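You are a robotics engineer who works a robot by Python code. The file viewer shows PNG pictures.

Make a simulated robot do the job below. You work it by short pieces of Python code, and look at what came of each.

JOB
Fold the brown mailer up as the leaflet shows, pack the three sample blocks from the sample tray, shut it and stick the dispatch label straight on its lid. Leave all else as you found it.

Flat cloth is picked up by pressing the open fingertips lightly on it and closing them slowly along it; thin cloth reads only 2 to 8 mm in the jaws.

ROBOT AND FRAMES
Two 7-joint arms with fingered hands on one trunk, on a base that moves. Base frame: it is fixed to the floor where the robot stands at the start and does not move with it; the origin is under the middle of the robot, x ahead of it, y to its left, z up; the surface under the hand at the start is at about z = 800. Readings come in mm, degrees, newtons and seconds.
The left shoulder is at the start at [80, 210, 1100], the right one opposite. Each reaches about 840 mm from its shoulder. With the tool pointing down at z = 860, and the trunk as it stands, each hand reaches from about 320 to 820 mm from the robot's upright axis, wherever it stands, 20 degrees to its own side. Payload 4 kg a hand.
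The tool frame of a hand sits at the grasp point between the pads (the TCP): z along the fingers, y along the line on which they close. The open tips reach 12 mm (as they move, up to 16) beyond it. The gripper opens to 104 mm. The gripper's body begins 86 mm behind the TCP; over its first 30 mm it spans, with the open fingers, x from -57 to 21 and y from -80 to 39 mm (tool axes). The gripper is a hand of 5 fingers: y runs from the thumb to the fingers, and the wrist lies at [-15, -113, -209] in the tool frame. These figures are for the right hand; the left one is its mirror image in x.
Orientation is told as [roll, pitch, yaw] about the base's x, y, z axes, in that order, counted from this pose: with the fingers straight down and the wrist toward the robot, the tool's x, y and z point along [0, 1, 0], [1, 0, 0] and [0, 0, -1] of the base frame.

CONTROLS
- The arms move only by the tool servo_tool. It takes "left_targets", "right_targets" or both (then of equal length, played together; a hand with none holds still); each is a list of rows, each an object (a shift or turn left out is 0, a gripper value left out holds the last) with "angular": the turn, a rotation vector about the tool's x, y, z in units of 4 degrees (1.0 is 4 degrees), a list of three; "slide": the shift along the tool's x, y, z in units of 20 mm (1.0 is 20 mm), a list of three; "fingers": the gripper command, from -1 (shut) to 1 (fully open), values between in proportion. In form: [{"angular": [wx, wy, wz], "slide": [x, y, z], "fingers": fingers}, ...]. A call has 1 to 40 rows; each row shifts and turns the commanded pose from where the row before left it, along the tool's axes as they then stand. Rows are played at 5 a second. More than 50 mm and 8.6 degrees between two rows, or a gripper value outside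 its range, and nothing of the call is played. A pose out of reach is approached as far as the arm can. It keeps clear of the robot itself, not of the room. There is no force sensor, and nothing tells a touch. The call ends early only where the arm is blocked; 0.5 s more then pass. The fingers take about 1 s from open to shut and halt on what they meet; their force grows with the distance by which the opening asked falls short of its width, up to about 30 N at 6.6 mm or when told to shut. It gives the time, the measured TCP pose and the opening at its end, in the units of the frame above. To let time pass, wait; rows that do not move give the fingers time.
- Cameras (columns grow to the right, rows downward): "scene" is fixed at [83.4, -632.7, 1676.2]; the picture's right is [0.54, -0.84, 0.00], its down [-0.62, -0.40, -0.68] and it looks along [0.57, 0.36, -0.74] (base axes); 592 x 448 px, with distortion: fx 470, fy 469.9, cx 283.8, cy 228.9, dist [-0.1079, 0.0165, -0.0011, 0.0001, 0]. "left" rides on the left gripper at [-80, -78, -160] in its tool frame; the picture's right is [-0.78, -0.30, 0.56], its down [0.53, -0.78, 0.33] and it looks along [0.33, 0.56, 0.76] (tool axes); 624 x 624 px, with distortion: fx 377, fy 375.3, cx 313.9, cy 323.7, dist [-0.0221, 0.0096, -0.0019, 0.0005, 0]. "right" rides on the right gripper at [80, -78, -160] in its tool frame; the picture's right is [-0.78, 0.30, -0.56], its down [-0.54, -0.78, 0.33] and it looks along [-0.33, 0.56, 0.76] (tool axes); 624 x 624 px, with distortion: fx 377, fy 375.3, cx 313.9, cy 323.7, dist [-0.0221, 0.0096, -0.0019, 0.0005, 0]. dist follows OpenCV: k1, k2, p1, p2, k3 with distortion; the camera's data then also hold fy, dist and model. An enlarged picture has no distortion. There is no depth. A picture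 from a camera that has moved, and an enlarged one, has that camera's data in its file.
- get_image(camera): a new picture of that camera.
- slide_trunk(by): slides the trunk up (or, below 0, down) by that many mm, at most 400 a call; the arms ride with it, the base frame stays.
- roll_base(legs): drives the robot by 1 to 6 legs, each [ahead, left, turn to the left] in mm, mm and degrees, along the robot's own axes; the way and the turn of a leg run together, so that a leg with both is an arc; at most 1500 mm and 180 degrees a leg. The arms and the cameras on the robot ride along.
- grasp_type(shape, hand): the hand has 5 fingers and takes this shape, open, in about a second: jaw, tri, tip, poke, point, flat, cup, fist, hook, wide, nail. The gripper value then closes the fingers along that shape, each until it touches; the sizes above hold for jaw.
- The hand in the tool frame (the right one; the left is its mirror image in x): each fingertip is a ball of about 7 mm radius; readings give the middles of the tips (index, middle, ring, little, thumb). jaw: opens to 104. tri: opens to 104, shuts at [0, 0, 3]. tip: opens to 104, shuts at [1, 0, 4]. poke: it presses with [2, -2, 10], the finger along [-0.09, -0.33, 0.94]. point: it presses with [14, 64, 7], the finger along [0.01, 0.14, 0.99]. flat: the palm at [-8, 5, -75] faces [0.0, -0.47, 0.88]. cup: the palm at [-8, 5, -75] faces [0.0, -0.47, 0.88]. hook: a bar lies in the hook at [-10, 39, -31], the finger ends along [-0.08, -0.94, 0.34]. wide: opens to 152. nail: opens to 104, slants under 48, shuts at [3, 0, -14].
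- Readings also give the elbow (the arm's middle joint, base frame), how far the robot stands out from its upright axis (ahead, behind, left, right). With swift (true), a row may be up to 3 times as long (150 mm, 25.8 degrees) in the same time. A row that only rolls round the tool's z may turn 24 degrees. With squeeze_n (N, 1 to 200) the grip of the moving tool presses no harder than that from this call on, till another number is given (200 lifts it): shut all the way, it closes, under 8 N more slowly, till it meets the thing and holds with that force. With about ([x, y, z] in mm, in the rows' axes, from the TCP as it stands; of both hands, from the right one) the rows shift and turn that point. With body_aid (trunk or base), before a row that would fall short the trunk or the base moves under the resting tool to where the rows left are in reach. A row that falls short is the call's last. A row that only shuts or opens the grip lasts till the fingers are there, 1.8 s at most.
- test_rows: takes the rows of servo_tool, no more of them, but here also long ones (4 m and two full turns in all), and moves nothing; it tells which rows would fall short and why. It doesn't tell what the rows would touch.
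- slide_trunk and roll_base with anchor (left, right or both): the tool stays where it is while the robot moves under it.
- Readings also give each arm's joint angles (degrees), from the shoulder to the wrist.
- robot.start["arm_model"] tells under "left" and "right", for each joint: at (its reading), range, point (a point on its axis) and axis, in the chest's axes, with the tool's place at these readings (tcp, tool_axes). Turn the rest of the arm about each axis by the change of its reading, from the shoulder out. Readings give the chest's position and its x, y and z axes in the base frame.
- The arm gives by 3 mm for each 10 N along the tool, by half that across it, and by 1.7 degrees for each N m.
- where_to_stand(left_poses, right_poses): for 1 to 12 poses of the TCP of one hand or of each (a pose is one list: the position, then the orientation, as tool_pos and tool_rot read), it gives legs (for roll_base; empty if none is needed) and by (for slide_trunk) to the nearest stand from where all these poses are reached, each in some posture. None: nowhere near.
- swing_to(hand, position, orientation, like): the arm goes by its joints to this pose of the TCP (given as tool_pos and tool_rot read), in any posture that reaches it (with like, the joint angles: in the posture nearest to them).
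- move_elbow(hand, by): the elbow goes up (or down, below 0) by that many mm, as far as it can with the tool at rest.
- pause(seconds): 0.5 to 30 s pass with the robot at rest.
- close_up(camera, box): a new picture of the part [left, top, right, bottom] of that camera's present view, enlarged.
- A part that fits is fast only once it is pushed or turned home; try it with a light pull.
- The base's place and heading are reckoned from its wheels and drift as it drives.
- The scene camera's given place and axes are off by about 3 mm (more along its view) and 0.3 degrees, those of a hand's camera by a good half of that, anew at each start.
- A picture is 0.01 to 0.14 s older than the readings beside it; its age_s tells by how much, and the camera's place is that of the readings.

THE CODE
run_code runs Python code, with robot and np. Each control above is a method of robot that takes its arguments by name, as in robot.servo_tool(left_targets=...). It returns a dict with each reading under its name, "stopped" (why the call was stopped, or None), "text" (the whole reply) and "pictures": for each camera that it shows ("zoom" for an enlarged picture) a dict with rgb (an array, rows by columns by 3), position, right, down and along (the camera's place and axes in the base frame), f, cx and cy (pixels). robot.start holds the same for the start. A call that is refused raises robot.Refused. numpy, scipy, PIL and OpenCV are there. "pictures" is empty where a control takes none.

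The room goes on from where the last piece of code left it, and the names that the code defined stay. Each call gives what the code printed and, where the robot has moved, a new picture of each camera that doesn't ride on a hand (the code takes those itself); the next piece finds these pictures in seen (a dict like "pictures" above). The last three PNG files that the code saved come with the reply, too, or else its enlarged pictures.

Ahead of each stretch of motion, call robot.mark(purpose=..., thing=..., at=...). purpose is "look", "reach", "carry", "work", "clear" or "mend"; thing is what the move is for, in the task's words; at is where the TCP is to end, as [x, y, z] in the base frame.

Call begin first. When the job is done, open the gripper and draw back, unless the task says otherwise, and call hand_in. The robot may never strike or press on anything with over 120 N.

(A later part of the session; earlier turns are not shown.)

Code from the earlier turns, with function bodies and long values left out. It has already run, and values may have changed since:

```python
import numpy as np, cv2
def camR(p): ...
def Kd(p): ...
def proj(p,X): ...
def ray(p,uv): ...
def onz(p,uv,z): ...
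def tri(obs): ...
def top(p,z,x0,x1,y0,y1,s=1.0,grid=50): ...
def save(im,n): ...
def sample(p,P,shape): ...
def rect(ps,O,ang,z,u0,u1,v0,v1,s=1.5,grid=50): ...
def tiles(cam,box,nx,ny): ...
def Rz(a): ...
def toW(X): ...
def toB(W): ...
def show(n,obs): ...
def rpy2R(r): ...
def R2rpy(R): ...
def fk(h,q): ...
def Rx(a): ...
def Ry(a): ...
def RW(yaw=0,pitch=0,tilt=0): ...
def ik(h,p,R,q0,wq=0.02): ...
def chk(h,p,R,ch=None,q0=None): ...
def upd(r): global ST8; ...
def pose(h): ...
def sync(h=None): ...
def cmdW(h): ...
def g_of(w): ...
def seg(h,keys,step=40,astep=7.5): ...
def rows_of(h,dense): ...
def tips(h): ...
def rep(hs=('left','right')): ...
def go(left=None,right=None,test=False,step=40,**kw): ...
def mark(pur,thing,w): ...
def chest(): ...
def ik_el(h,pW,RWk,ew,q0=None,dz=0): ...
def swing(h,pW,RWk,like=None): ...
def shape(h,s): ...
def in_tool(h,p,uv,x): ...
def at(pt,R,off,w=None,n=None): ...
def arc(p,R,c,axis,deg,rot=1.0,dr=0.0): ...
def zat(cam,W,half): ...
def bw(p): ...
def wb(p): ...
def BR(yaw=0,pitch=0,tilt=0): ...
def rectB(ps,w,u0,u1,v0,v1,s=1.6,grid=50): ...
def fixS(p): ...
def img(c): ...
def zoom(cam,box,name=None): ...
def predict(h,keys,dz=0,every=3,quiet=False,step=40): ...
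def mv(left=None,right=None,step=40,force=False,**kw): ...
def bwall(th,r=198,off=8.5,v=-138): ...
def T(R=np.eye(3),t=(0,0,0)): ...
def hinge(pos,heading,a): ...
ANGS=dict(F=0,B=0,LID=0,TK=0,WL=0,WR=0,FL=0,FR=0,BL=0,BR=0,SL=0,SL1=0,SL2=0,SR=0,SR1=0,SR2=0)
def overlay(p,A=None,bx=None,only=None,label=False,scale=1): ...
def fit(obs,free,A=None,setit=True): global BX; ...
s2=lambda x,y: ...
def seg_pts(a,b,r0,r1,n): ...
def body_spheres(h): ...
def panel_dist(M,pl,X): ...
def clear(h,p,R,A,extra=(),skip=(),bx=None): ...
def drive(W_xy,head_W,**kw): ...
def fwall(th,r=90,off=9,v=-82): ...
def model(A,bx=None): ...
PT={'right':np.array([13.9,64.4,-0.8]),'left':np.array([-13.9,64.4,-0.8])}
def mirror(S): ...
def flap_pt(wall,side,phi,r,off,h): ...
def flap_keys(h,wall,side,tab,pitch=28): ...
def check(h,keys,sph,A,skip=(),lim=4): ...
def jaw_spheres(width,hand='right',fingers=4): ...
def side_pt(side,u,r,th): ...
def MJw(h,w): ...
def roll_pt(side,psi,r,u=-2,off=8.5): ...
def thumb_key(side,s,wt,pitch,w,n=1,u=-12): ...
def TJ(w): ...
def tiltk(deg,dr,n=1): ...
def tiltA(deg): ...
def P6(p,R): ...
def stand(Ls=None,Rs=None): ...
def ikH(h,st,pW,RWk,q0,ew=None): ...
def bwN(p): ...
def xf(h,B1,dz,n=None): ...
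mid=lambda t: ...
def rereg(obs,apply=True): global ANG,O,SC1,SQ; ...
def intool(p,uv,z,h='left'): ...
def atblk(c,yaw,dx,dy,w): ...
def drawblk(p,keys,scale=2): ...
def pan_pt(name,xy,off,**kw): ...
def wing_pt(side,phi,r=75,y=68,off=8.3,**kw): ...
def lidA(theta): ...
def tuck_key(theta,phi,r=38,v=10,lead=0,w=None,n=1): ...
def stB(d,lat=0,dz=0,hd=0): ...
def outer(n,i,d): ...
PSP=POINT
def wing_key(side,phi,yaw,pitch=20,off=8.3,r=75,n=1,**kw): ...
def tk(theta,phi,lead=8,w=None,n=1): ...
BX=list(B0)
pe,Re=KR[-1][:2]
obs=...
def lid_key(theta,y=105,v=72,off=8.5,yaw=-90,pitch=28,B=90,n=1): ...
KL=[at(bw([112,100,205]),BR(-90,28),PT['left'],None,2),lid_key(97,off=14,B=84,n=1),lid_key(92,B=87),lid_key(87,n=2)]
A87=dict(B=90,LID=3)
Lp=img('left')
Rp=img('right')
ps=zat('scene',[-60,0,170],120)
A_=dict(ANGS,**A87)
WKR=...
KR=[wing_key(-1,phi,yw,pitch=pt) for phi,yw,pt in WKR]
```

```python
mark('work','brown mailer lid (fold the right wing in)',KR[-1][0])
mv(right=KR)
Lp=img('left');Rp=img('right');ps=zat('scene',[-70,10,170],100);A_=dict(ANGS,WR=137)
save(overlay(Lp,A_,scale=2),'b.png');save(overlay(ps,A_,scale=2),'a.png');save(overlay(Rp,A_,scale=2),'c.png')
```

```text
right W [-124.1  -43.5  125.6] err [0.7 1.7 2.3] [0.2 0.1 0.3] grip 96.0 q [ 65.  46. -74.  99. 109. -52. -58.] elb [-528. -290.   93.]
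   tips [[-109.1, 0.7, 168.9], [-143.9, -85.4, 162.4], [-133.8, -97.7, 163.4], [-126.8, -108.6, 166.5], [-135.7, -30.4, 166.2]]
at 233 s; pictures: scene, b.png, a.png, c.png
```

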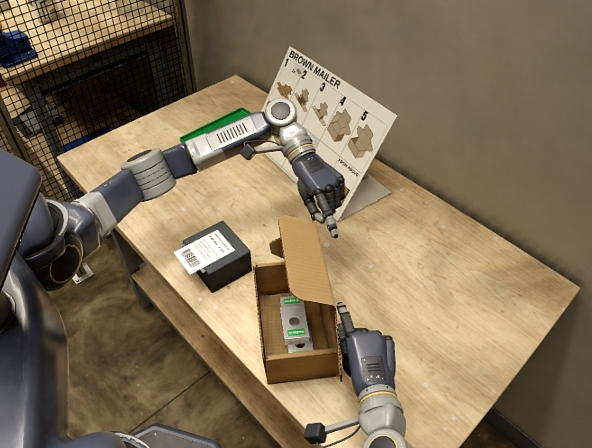

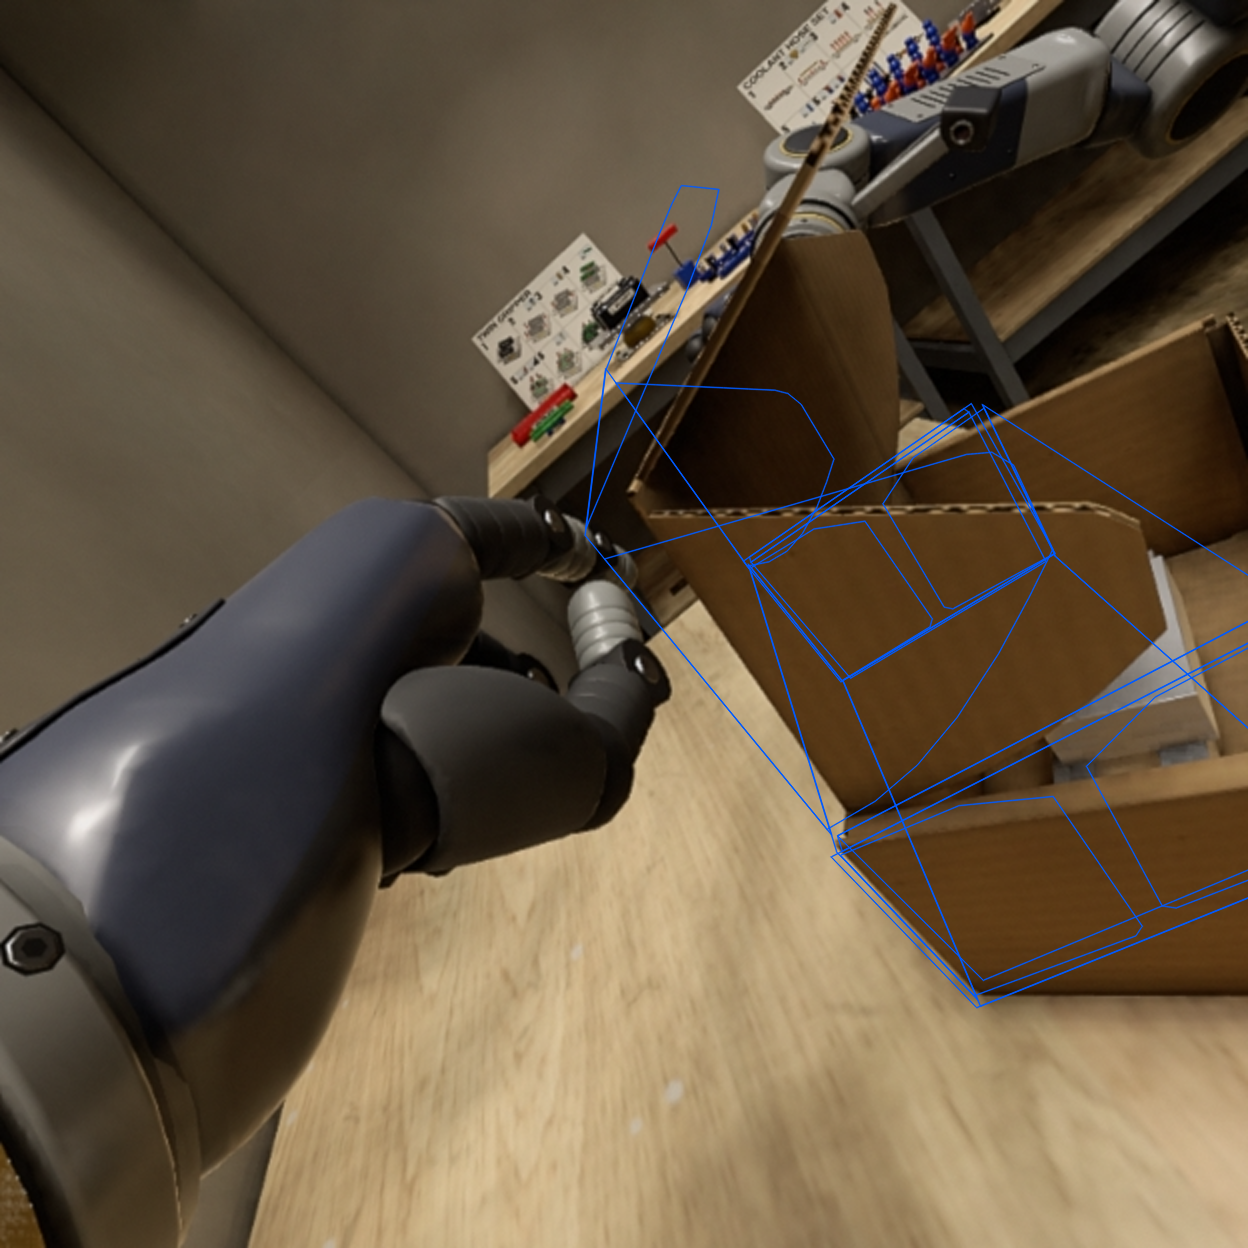

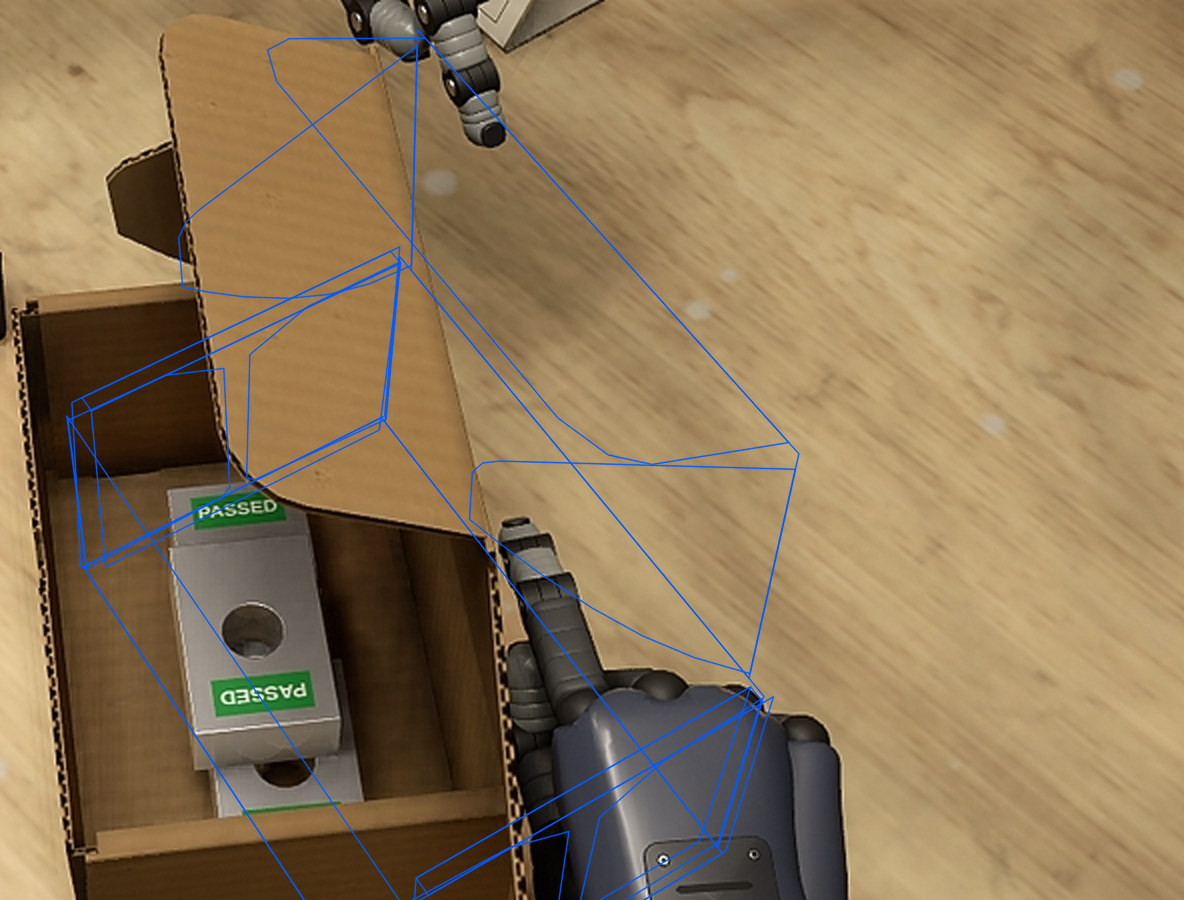

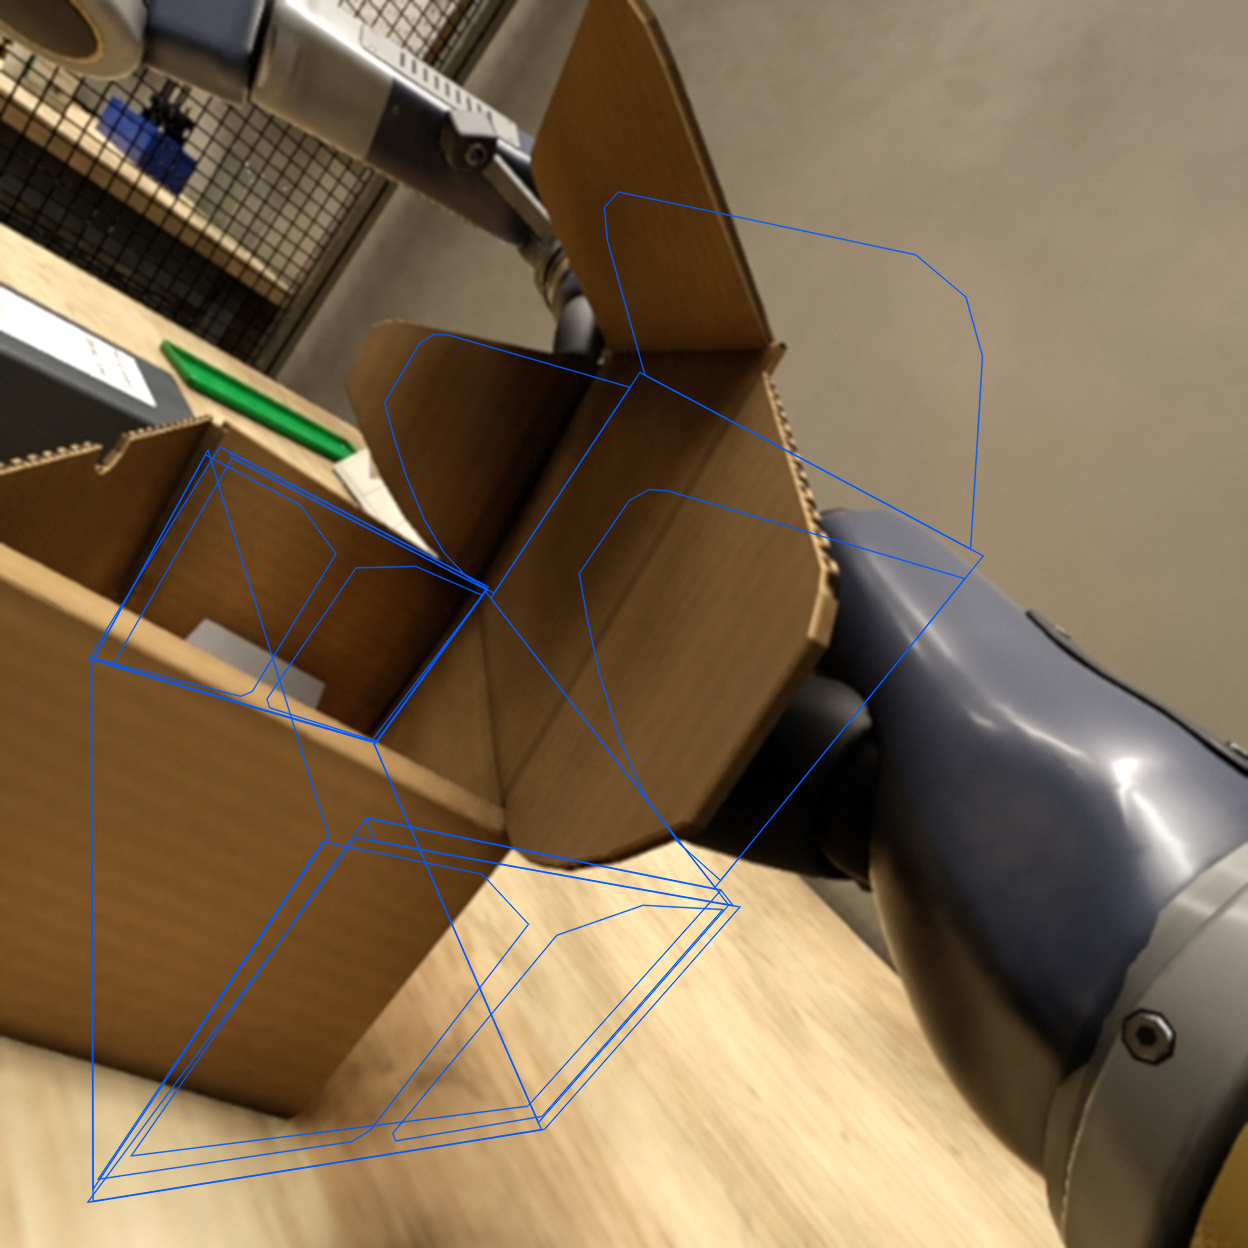

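```python
ps=zat('scene',[-140,20,120],115);save(cv2.resize(ps['rgb'],None,fx=2,fy=2,interpolation=cv2.INTER_CUBIC),'a.png')
```

```text
at 233 s; pictures: a.png
```

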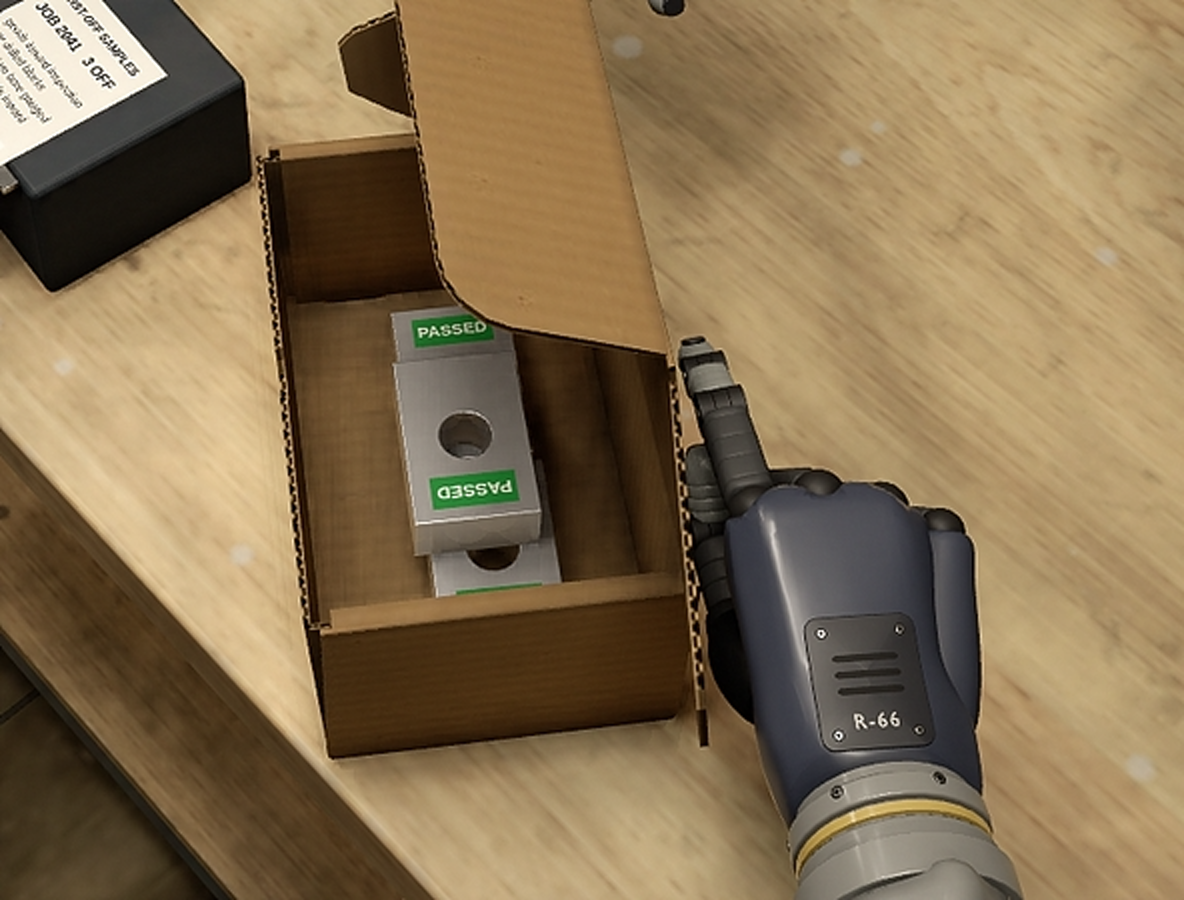

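```python
BXold=list(BX);BX=[-140,30,-35];ANGS.update(WR=5)
obs=[(ps,'base',0,s2(332,757)),(ps,'base',1,s2(676,716)),(ps,'F',1,s2(260,160)),(ps,'F',2,s2(308,625)),(ps,'LID',1,s2(673,357)),(ps,'WL',6,s2(349,90)),(ps,'WR',6,s2(704,745)),(Lp,'LID',2,s2(633,490)),(Lp,'base',2,s2(980,995)),(Rp,'base',1,s2(293,1117)),(Rp,'LID',1,s2(782,347)),(Rp,'WR',6,s2(692,832))]
fit(obs,['u','v','th','B','LID','WR','F']);print(180-ANGS['B']-ANGS['LID'])
print(model(ANGS)['base'][1].round());print('R tips',wb(tips('right')).round(),'L',wb(tips('left')).round())
save(overlay(ps,scale=2),'a.png')
```

```text
{'u': np.float64(-137.9), 'v': np.float64(84.2), 'th': np.float64(-34.3), 'B': np.float64(91.9), 'LID': np.float64(4.5), 'WR': np.float64(7.0), 'F': np.float64(86.6)} res mm [2.2 2.9 1.1 0.9 2.6 0.4 1.5 2.9 2.6 2.5 2.  0.7]
83.67843192309985
[[-254.   34.    1.]
 [-143.  -42.    1.]
 [ -23.  135.    1.]
 [-133.  210.    1.]]
R tips [[  71.  -53.  169.]
 [  91. -143.  162.]
 [ 106. -148.  163.]
 [ 118. -153.  167.]
 [  66.  -93.  166.]] L [[ 82.  84. 210.]
 [ 70. 175. 228.]
 [ 82. 185. 230.]
 [ 92. 192. 235.]
 [ 64. 120. 219.]]
at 233 s; pictures: a.png
```

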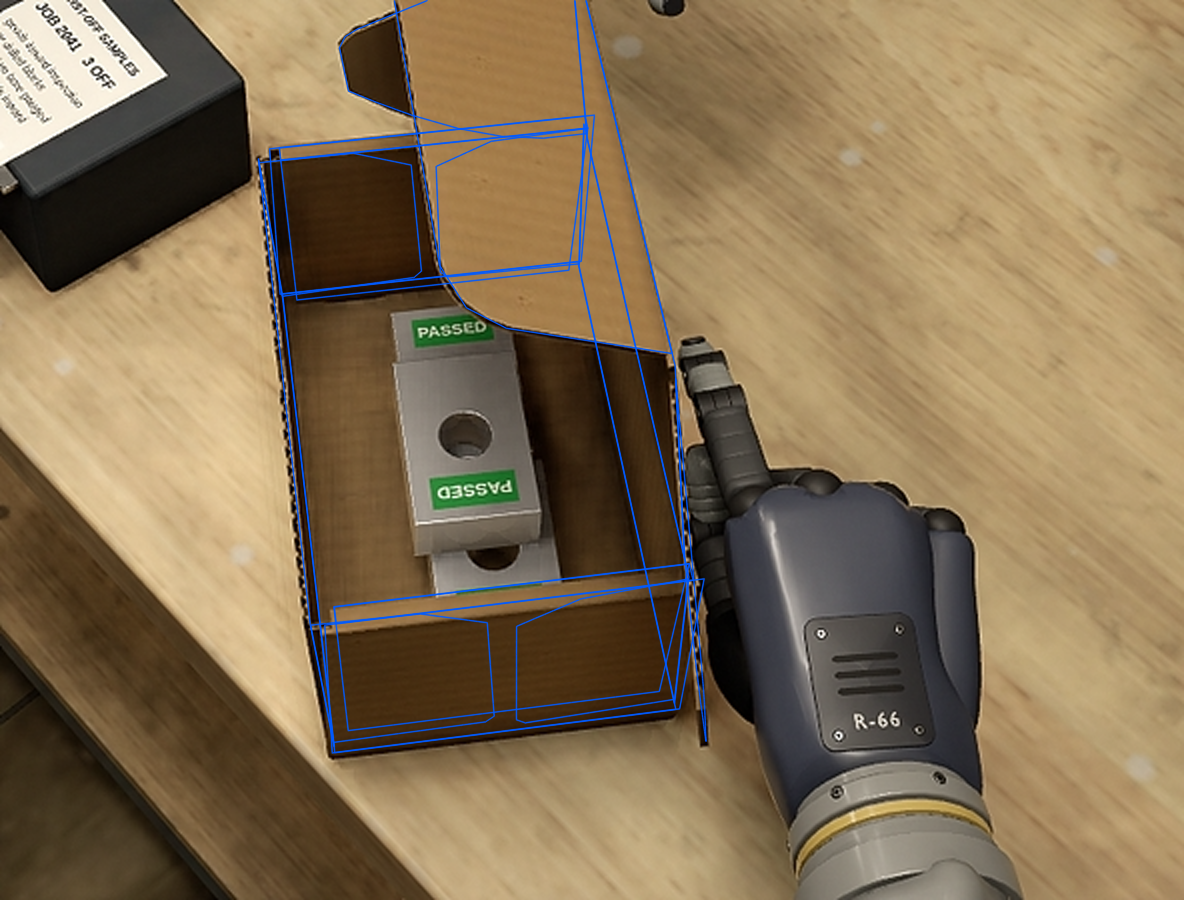

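```python
ANGS.update(B=88,LID=0,WR=0,F=87)
BT=[-80,25,-12]
def bwT(p): return np.array([BT[0],BT[1],0])+Rz(BT[2])@np.array(p,float)
RG=BR(0,0,-52);pG=bw([0,74,70]);print(RG[:,2],RG[:,0])
pre=pG-RG[:,2]*75+[0,0,15]
KL=[at(bw([92,135,212]),RW(-101,28),PT['left']),(bw([50,185,165]),BR(-35,12,-25),None),(pre,RG,None)]
print(predict('left',KL,every=2));check('left',KL,PSP['left'],ANGS,lim=8)
print(predict('left',KL+[(pG,RG,None),(bwT([0,74,70]),RW(BT[2],0,-52),None)],every=2))
pr,Rr=cmdW('right')
KR=[(pr+Rz(BX[2])@[22,-8,3],Rr,None,1),at([-45,-110,182],RW(56,32),PT['right']),at(bwT([108,-225,186]),RW(BT[2]+70,20),PT['right'])]
print(predict('right',KR,every=2));check('right',KR,PSP['right'],ANGS,lim=5)
```

```text
[-0.44434642 -0.650782   -0.61566148] [ 0.34716147  0.50844662 -0.78801075]
1 [ 39. 197. 181.] err 0.0 [ 30.  83. -60.  31. 126. -96. -83.] elb [-198.  447.  258.] wr [ 92. 389. 312.]
3 [ 27. 202. 175.] err 0.0 [ 35.  82. -63.  41. 125. -91. -66.] elb [-209.  469.  252.] wr [ 73. 388. 316.]
5 [ 14. 206. 168.] err 0.0 [ 39.  82. -67.  48. 123. -87. -50.] elb [-218.  486.  254.] wr [ 57. 386. 319.]
7 [ -4. 206. 159.] err 0.0 [ 44.  80. -69.  56. 122. -82. -34.] elb [-234.  507.  244.] wr [ 35. 389. 308.]
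9 [-28. 201. 148.] err 0.0 [ 51.  75. -72.  67. 122. -74. -19.] elb [-261.  531.  223.] wr [  1. 396. 283.]
11 [-51. 197. 137.] err 0.0 [ 58.  72. -76.  78. 120. -66.  -4.] elb [-292.  552.  205.] wr [-38. 401. 259.]
12 [-63. 194. 131.] err 0.0 [ 62.  70. -79.  83. 119. -62.   4.] elb [-308.  562.  199.] wr [-58. 402. 248.]
[]
  near 0 [ 76. 154. 179.] [('LID', (3, [-13.0, 63.0, -11.0])), ('WL', (3, [-13.0, 63.0, -11.0]))]
1 [ 39. 197. 181.] err 0.0 [ 30.  83. -60.  31. 126. -96. -83.] elb [-198.  447.  258.] wr [ 92. 389. 312.]
3 [ 27. 202. 175.] err 0.0 [ 35.  82. -63.  41. 125. -91. -66.] elb [-209.  469.  252.] wr [ 73. 388. 316.]
5 [ 14. 206. 168.] err 0.0 [ 39.  82. -67.  48. 123. -87. -50.] elb [-218.  486.  254.] wr [ 57. 386. 319.]
7 [ -4. 206. 159.] err 0.0 [ 44.  80. -69.  56. 122. -82. -34.] elb [-234.  507.  244.] wr [ 35. 389. 308.]
9 [-28. 201. 148.] err 0.0 [ 51.  75. -72.  67. 122. -74. -19.] elb [-261.  531.  223.] wr [  1. 396. 283.]
11 [-51. 197. 137.] err 0.0 [ 58.  72. -76.  78. 120. -66.  -4.] elb [-292.  552.  205.] wr [-38. 401. 259.]
13 [-74. 178. 111.] err 0.0 [ 62.  68. -81.  85. 117. -59.   4.] elb [-312.  559.  187.] wr [-69. 386. 228.]
15 [-96. 145.  70.] err 0.0 [ 61.  63. -87.  89. 111. -52.   5.] elb [-317.  550.  166.] wr [-92. 353. 187.]
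17 [-75. 113.  70.] err 0.0 [ 60.  65. -93.  97.  92. -34.  33.] elb [-310.  552.  177.] wr [-124.  315.  187.]
18 [-65.  97.  70.] err 0.1 [ 58.  61. -91. 100.  70. -34.  54.] elb [-309.  538.  157.] wr [-139.  291.  187.]
[]
1 [-95. -97. 133.] err 0.0 [ 60.  54. -67.  87. 115. -59. -62.] elb [-497. -311.  124.] wr [-214. -285.  221.]
3 [ -64. -163.  147.] err 0.0 [ 54.  67. -63.  69. 119. -70. -65.] elb [-455. -333.  180.] wr [-167. -343.  265.]
5 [ -49. -238.  158.] err 0.0 [ 48.  78. -62.  49. 120. -82. -72.] elb [-423. -339.  232.] wr [-138. -405.  303.]
6 [ -41. -276.  163.] err 0.0 [ 44.  83. -62.  35. 120. -89. -77.] elb [-399. -332.  262.] wr [-123. -435.  321.]
[]
  near 0 [ 106. -107.  126.] [('WR', (4, [18.0, 8.0, -40.0])), ('LID', (8, [19.0, 33.0, -27.0]))]
at 233 s; pictures: none, as the robot has not moved
```

```python
RG=BR(0,0,-47);pG=bw([0,74,72]);pre=pG-RG[:,2]*78+[0,0,8]
KL=[at(bw([95,135,212]),RW(-101,28),PT['left']),(bw([50,185,168]),BR(-35,12,-22),None),(pre,RG,None)]
mark('mend','brown mailer (take hold of it after it slid)',pG)
mv(left=KL,right=KR)
shape('left','wide')
Lp=img('left');Rp=img('right');ps=zat('scene',[-110,130,120],110)
save(overlay(Lp,scale=2),'b.png');save(overlay(ps,scale=2),'a.png');save(overlay(Rp,scale=2),'c.png')
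print(wb(tips('left')).round())
```

```text
left W [-65.6 192.3 134.8] err [-1.6 -0.2  1.6] [0.1 0.4 0. ] grip 95.9 q [ 62.  75. -81.  86. 118. -59.   6.] elb [-310.  568.  225.]
   tips [[-19.0, 149.0, 144.7], [-43.5, 236.8, 166.9], [-38.7, 249.9, 158.8], [-31.9, 259.6, 153.7], [-34.6, 181.4, 165.3]]
right W [ -40.6 -274.9  167.4] err [0.7 1.1 4.2] [-0.1 -0.2  0.2] grip 96.0 q [ 44.  84. -62.  36. 119. -89. -77.] elb [-405. -333.  261.]
   tips [[-22.5, -217.8, 188.7], [-46.9, -302.1, 219.5], [-35.3, -312.9, 222.1], [-26.5, -321.6, 226.9], [-45.4, -248.3, 203.3]]
left wide 127.1 [[-5.6, 83.5, -13.6], [10.9, 77.7, -11.3], [27.8, 76.1, -13.5], [47.1, 70.9, -29.3], [-1.8, -81.0, -12.5]]
[[ 82. 135. 149.]
 [ 76. 145. 135.]
 [ 75. 158. 124.]
 [ 70. 182. 121.]
 [-82. 137. 146.]]
at 237 s; pictures: scene, b.png, a.png, c.png
```

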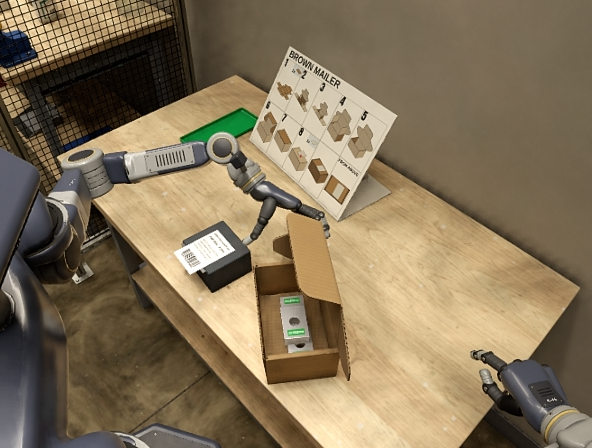

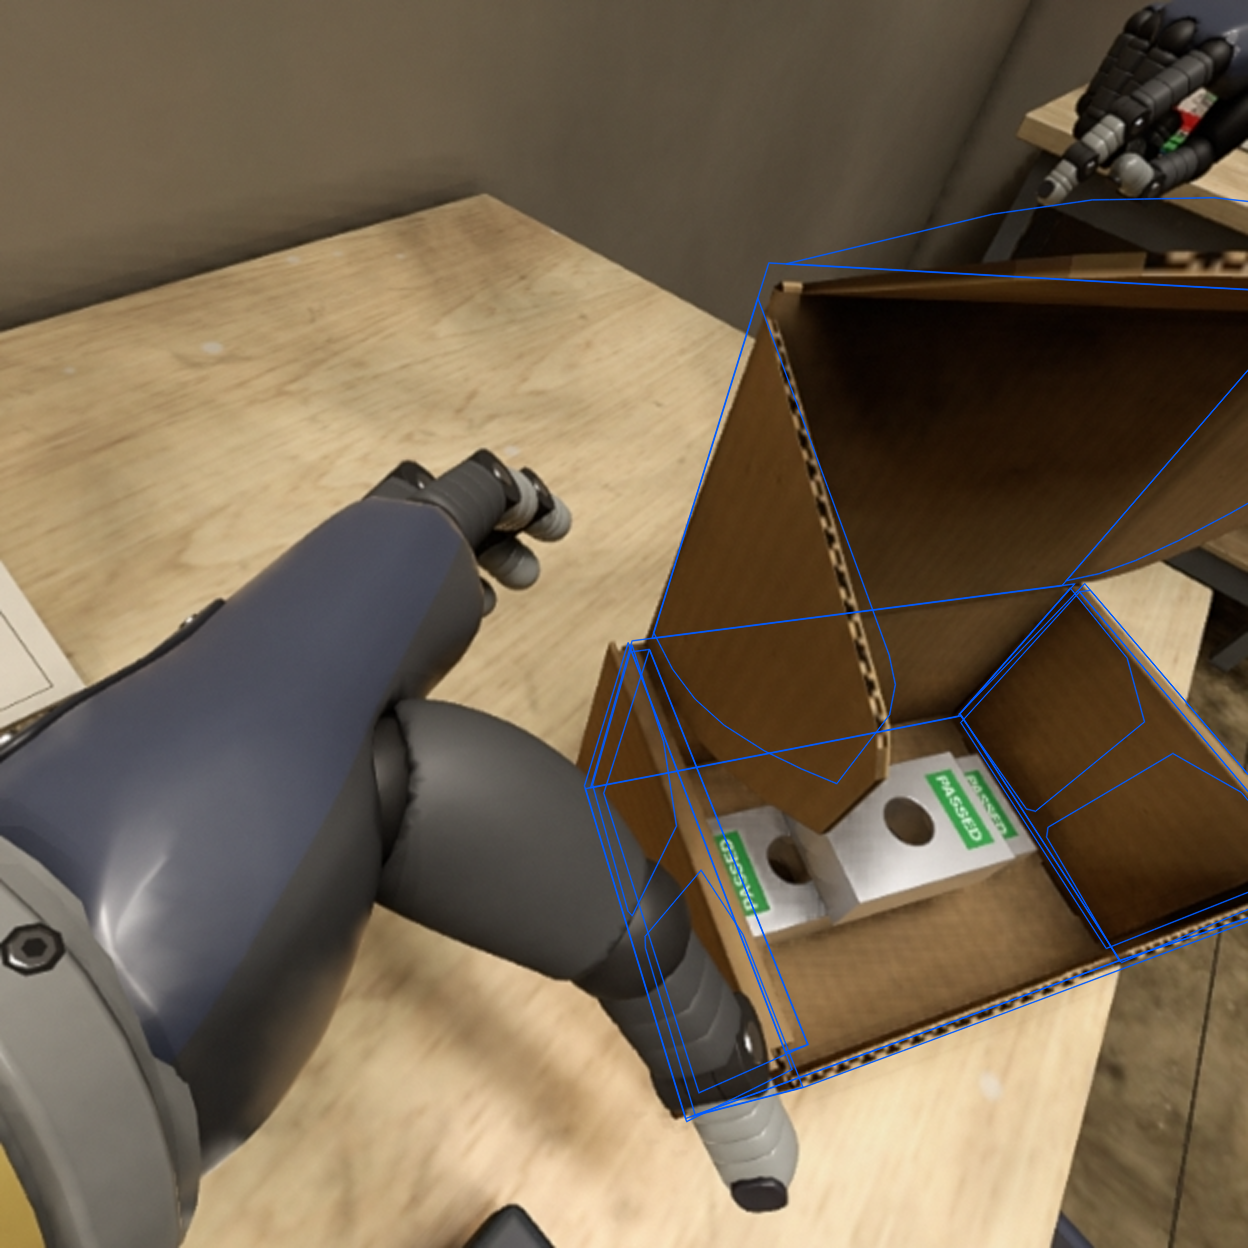

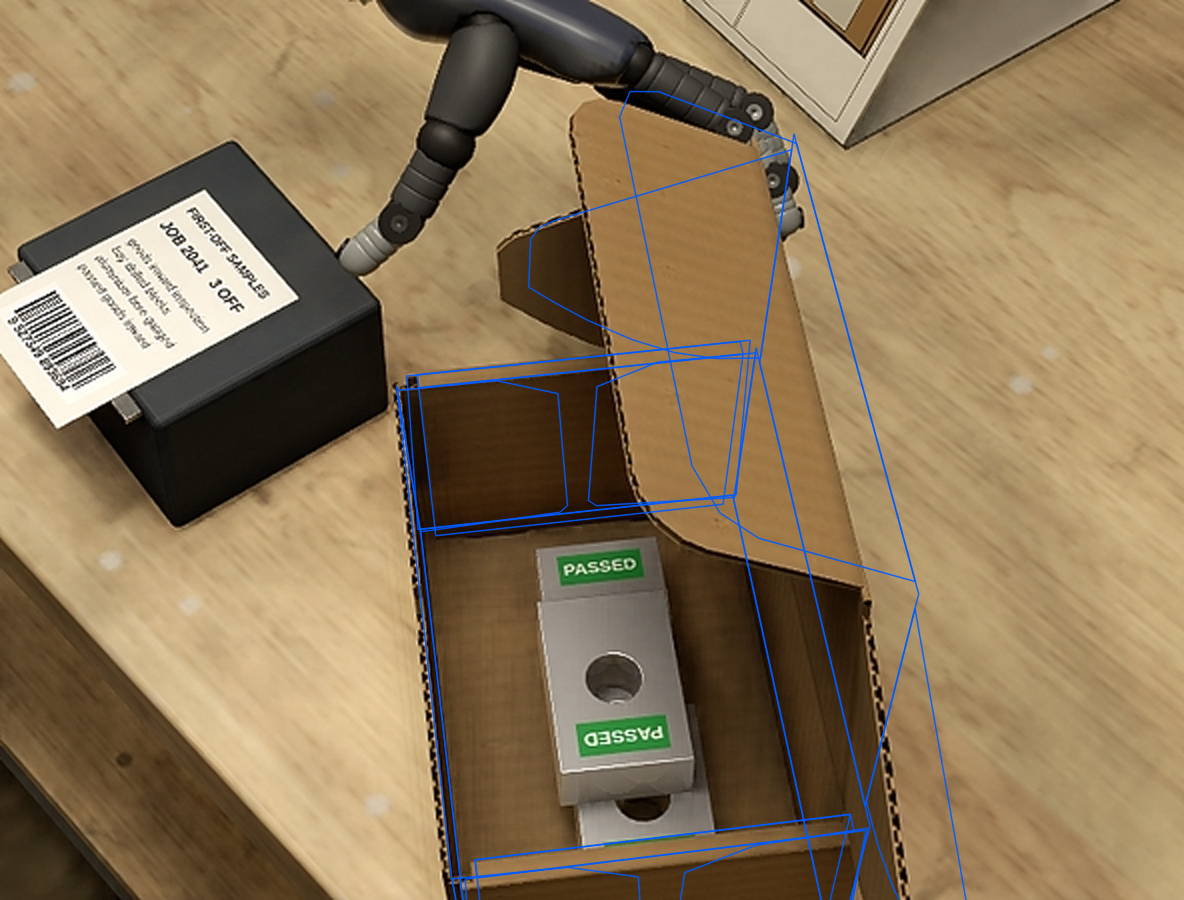

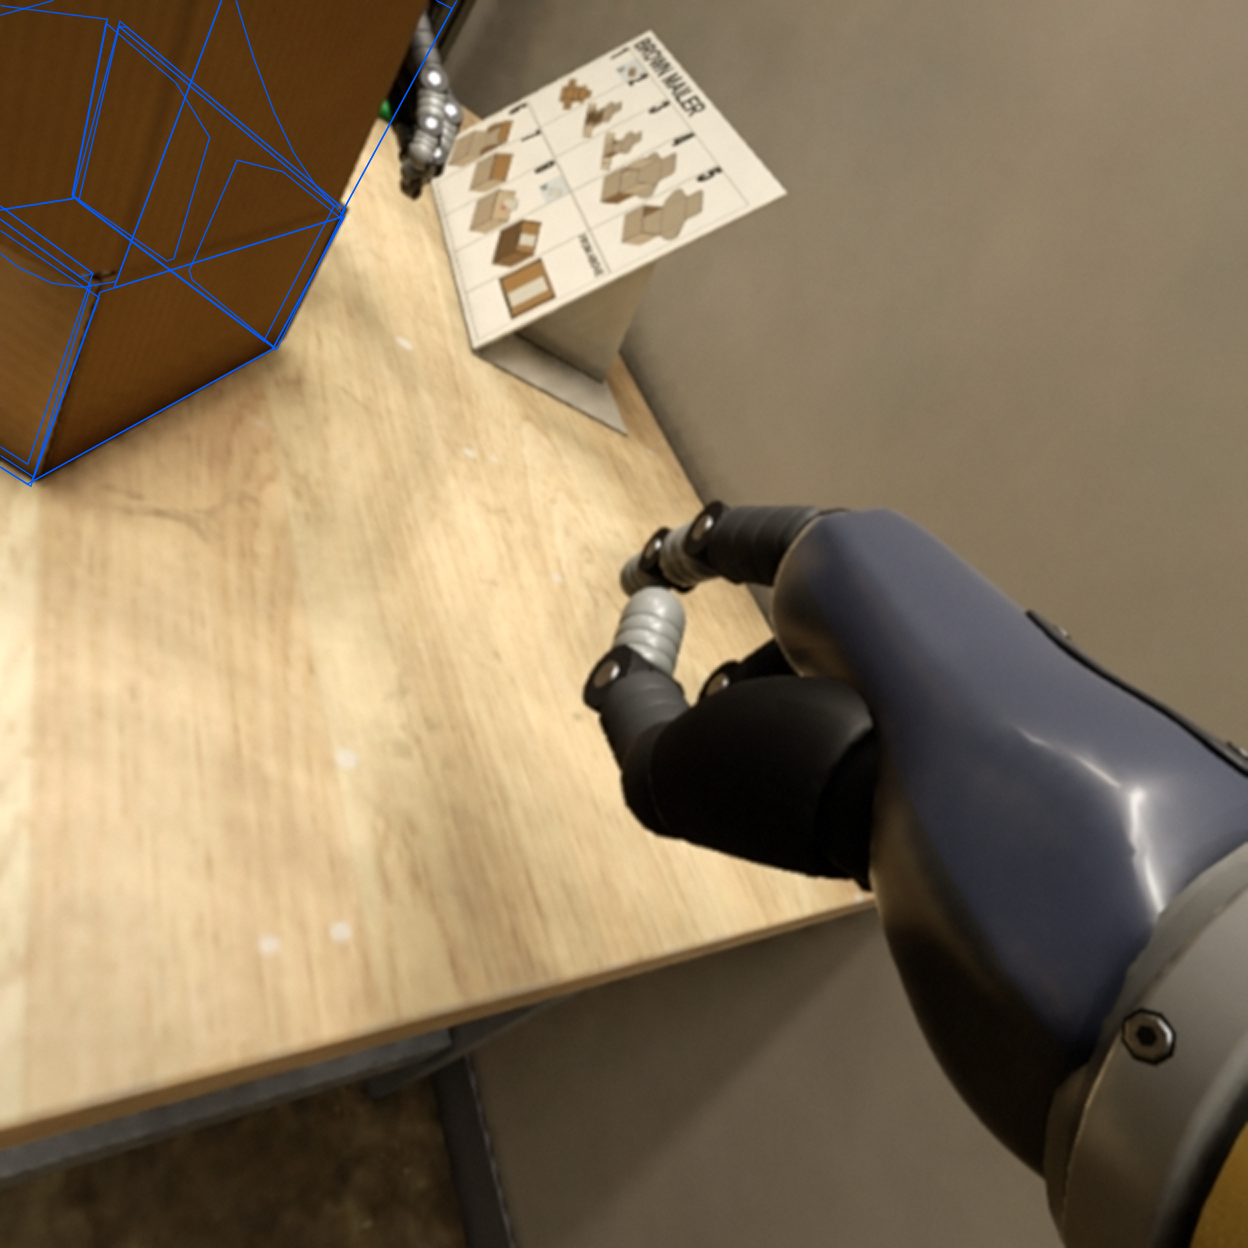

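```python
ANGS.update(B=91.5,LID=4.5,WR=0,F=87)
RP=BR(0,-10);pP=bw([-70,25,84])
KL=[(bw([-55,160,158]),BR(0,-4,-38),44),(bw([-112,110,158]),BR(0,-8,-22),36),(bw([-104,45,142]),BR(0,-10,-6),36),(bw([-74,25,122]),RP,36,1),(pP,RP,36,2)]
print(predict('left',KL,every=2));check('left',KL[:4],jaw_spheres(60,'left'),ANGS,lim=10)
print(predict('left',KL+[(bwT([-70,25,84]),RW(BT[2],-10),None)],every=30))
for phi,th in [(60,80),(90,88),(120,100),(135,105)]:
    print(phi,clear('left',pP,RP,dict(ANGS,WR=phi,LID=88.5-th),jaw_spheres(30,'left'),skip=('F','base','FL','FR')))
go(left=KL,test=True);
```

```text
1 [-93. 247. 158.] err 0.0 [ 70.  83. -80.  93. 117. -66.   8.] elb [-336.  597.  264.] wr [-98. 421. 321.]
3 [-143.  241.  158.] err 0.0 [ 74.  90. -80. 107. 110. -64.  19.] elb [-352.  608.  303.] wr [-157.  384.  349.]
5 [-178.  219.  153.] err 0.0 [ 70.  99. -81. 118. 102. -62.  33.] elb [-336.  597.  348.] wr [-205.  327.  364.]
7 [-198.  180.  142.] err 0.0 [ 56. 108. -84. 123.  92. -63.  51.] elb [-285.  549.  395.] wr [-240.  253.  365.]
9 [-183.  145.  103.] err 0.0 [ 41. 107. -94. 119.  79. -63.  60.] elb [-235.  494.  393.] wr [-237.  200.  329.]
10 [-182.  144.   84.] err 0.0 [ 40. 104. -98. 118.  75. -62.  62.] elb [-230.  491.  382.] wr [-235.  199.  310.]
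[]
  near 15 [-104.   45.  142.] [('WL', (7, [43.0, 43.0, -52.0])), ('F', (20, [11.0, 37.0, 4.0]))]
13 [-143.   64.   84.] err 0.0 [  18.  103. -101.  101.   74.  -74.   86.] elb [-187.  386.  378.] wr [-214.   94.  310.]
[]
60 [('WL', (15, [42.0, 24.0, -88.0])), ('SL1', (24, [43.0, 32.0, -34.0])), ('SL2', (24, [43.0, 32.0, -34.0]))]
90 [('WL', (15, [42.0, 24.0, -88.0])), ('SL1', (24, [43.0, 32.0, -34.0])), ('SL2', (24, [43.0, 32.0, -34.0]))]
120 [('WL', (19, [42.0, 24.0, -88.0])), ('SL1', (24, [43.0, 32.0, -34.0])), ('SL2', (24, [43.0, 32.0, -34.0]))]
135 [('WL', (24, [42.0, 24.0, -88.0])), ('SL1', (24, [43.0, 32.0, -34.0])), ('SL2', (24, [43.0, 32.0, -34.0]))]
11 rows: every row is in reach
left fingertips at the last pose, as now bent (base frame): [[538.0, -384.0, 886.0], [551.0, -373.0, 885.0], [565.0, -363.0, 888.0], [577.0, -350.0, 909.0], [437.0, -254.0, 914.0]]
at 237 s; pictures: scene
```

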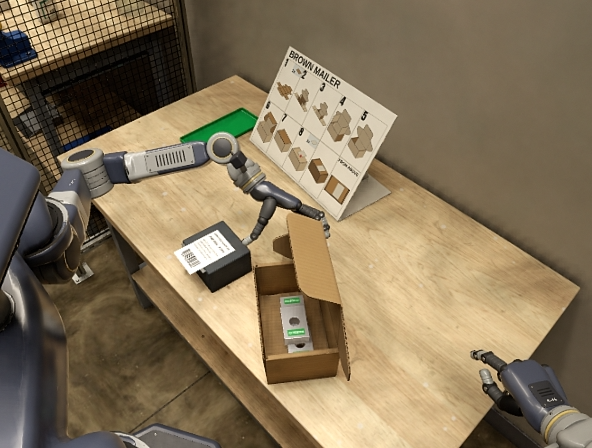

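```python
shape('left','jaw')
RP=BR(0,-7);pP=bw([-70,20,84])
KL=[(bw([-58,160,158]),BR(0,-3,-38),44),(bw([-118,108,158]),BR(0,-6,-22),36),(bw([-108,38,142]),BR(0,-7,-6),34),(bw([-74,20,122]),RP,34,1),(pP,RP,34,2)]
check('left',KL[:4],jaw_spheres(45,'left'),ANGS,lim=8)
mv(left=KL)
Lp=img('left');Rp=img('right');ps=zat('scene',[-160,110,110],100)
save(overlay(Lp,scale=2),'b.png');save(overlay(ps,scale=2),'a.png')
print(wb(tips('left')).round())
```

```text
left jaw 103.9 [[-6.2, 58.8, 1.7], [11.1, 59.6, 4.5], [26.7, 63.0, -0.9], [45.7, 62.2, -22.6], [-0.6, -59.9, 1.2]]
left W [-186.8  137.9   87. ] err [-2.4 -2.3  3. ] [ 0.   0.2 -0.2] grip 34.6 q [ 41.  94. -90. 121.  68. -72.  62.] elb [-225.  501.  324.]
   tips [[-170.7, 119.1, 80.4], [-161.6, 133.5, 79.7], [-151.9, 145.6, 83.8], [-139.1, 157.2, 95.5], [-207.8, 151.5, 86.8]]
[[-47.  10.  80.]
 [-47.  27.  80.]
 [-46.  43.  84.]
 [-42.  60.  96.]
 [-96.  16.  87.]]
at 241 s; pictures: scene, b.png, a.png
```

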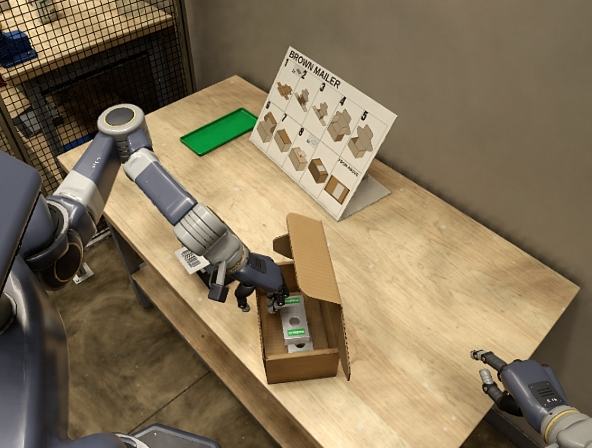

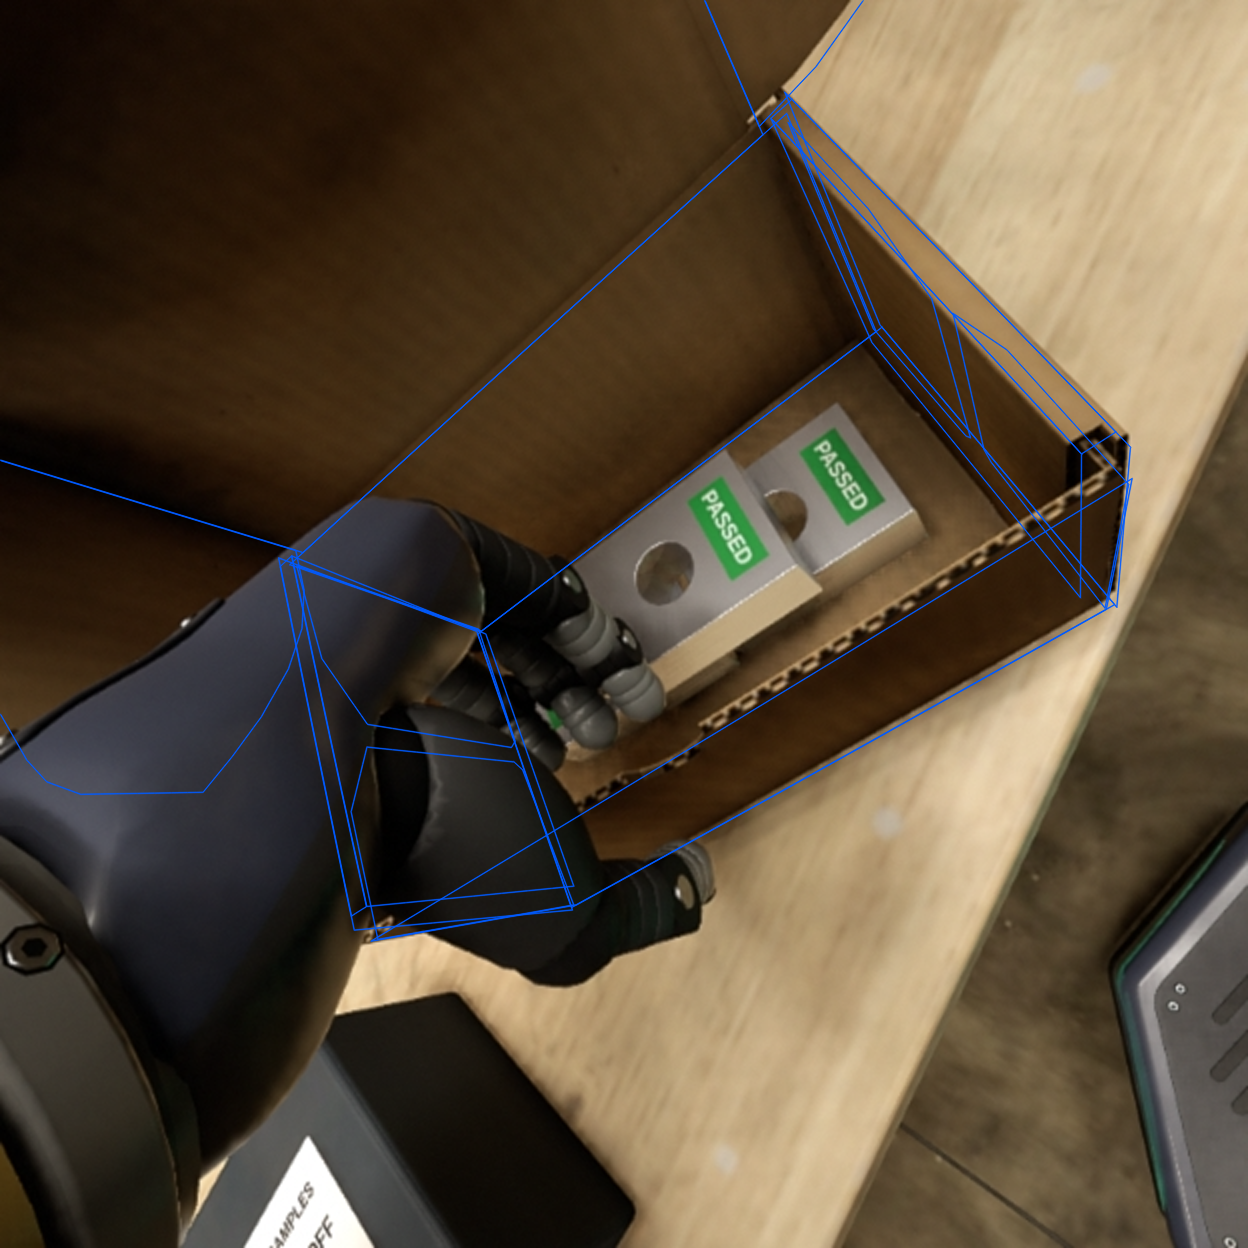

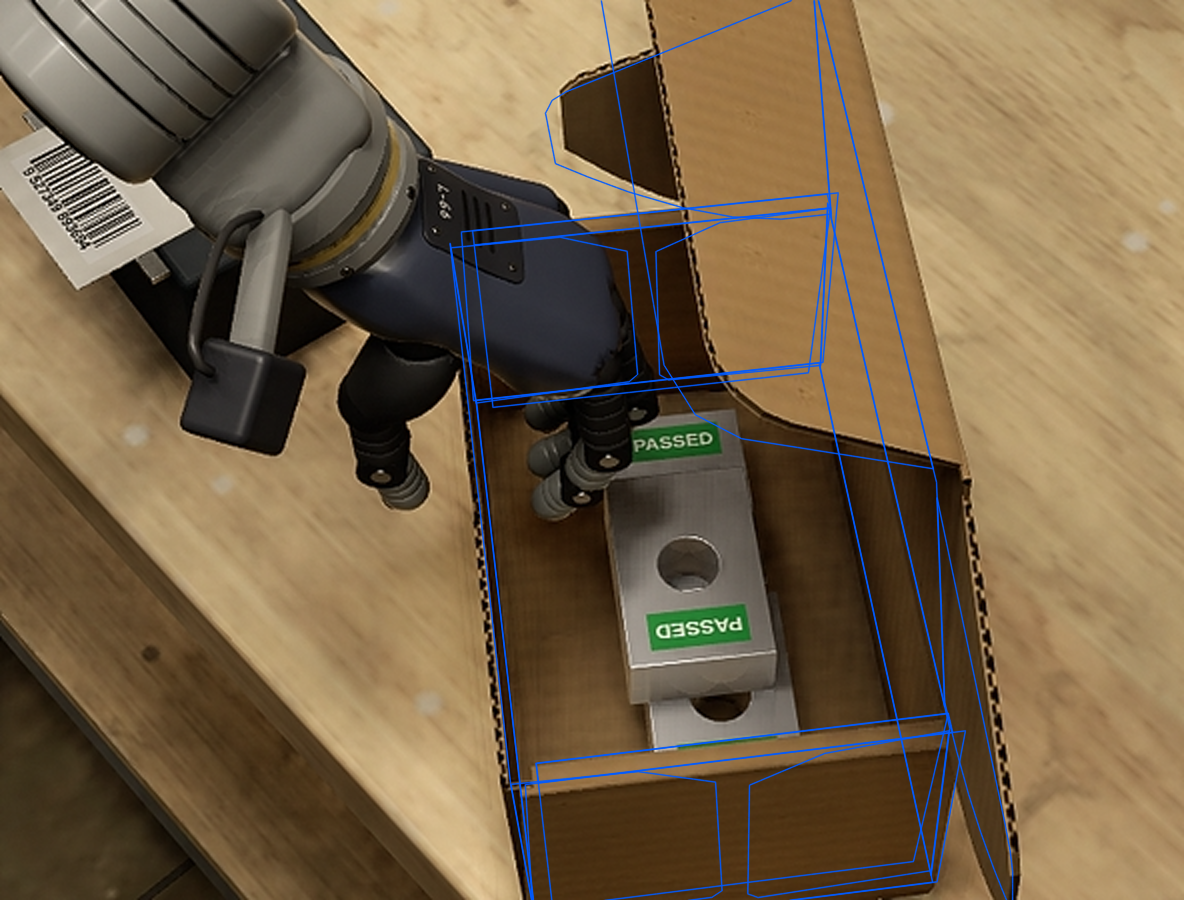

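```python
mark('mend','brown mailer (slide it back from the edge)',bwT([-70,20,84]))
mv(left=[(None,None,0,1)],squeeze_n=28)
mid=lambda t,tr:[BX[0]+(BT[0]-BX[0])*t,BX[1]+(BT[1]-BX[1])*t,BX[2]+(BT[2]+2-BX[2])*tr]
KL=[xf('left',mid(t,tr),0,1) for t,tr in [(.08,.12),(.2,.28),(.35,.45),(.5,.6),(.65,.75),(.8,.88),(.93,.97),(1,1)]]
mv(left=KL)
BX=list(BT);ANGS.update(B=90,LID=1,F=89)
Lp=img('left');Rp=img('right');ps=zat('scene',[-70,0,140],130)
save(overlay(Rp,scale=2),'c.png');save(overlay(ps,scale=2),'a.png')
```

```text
left W [-185.9  138.7   87. ] err [-1.5 -1.5  3. ] [-0.2  0.1 -0.2] grip 0.0 q [ 42.  94. -90. 122.  67. -72.  62.] elb [-229.  501.  325.]
   tips [[-186.8, 131.4, 82.6], [-177.4, 145.8, 83.5], [-168.1, 160.3, 86.5], [-157.9, 171.9, 99.1], [-192.8, 143.6, 86.4]]
left W [-147.4   55.6   87.1] err [-1.9 -1.3  3.1] [-0.1 -0.1 -0.1] grip 0.0 q [ 17.  94. -93. 103.  63. -85.  89.] elb [-181.  385.  329.]
   tips [[-145.2, 48.6, 82.7], [-143.1, 66.6, 83.7], [-141.0, 82.8, 86.4], [-138.2, 96.3, 100.0], [-156.6, 57.0, 86.0]]
at 246 s; pictures: scene, c.png, a.png
```

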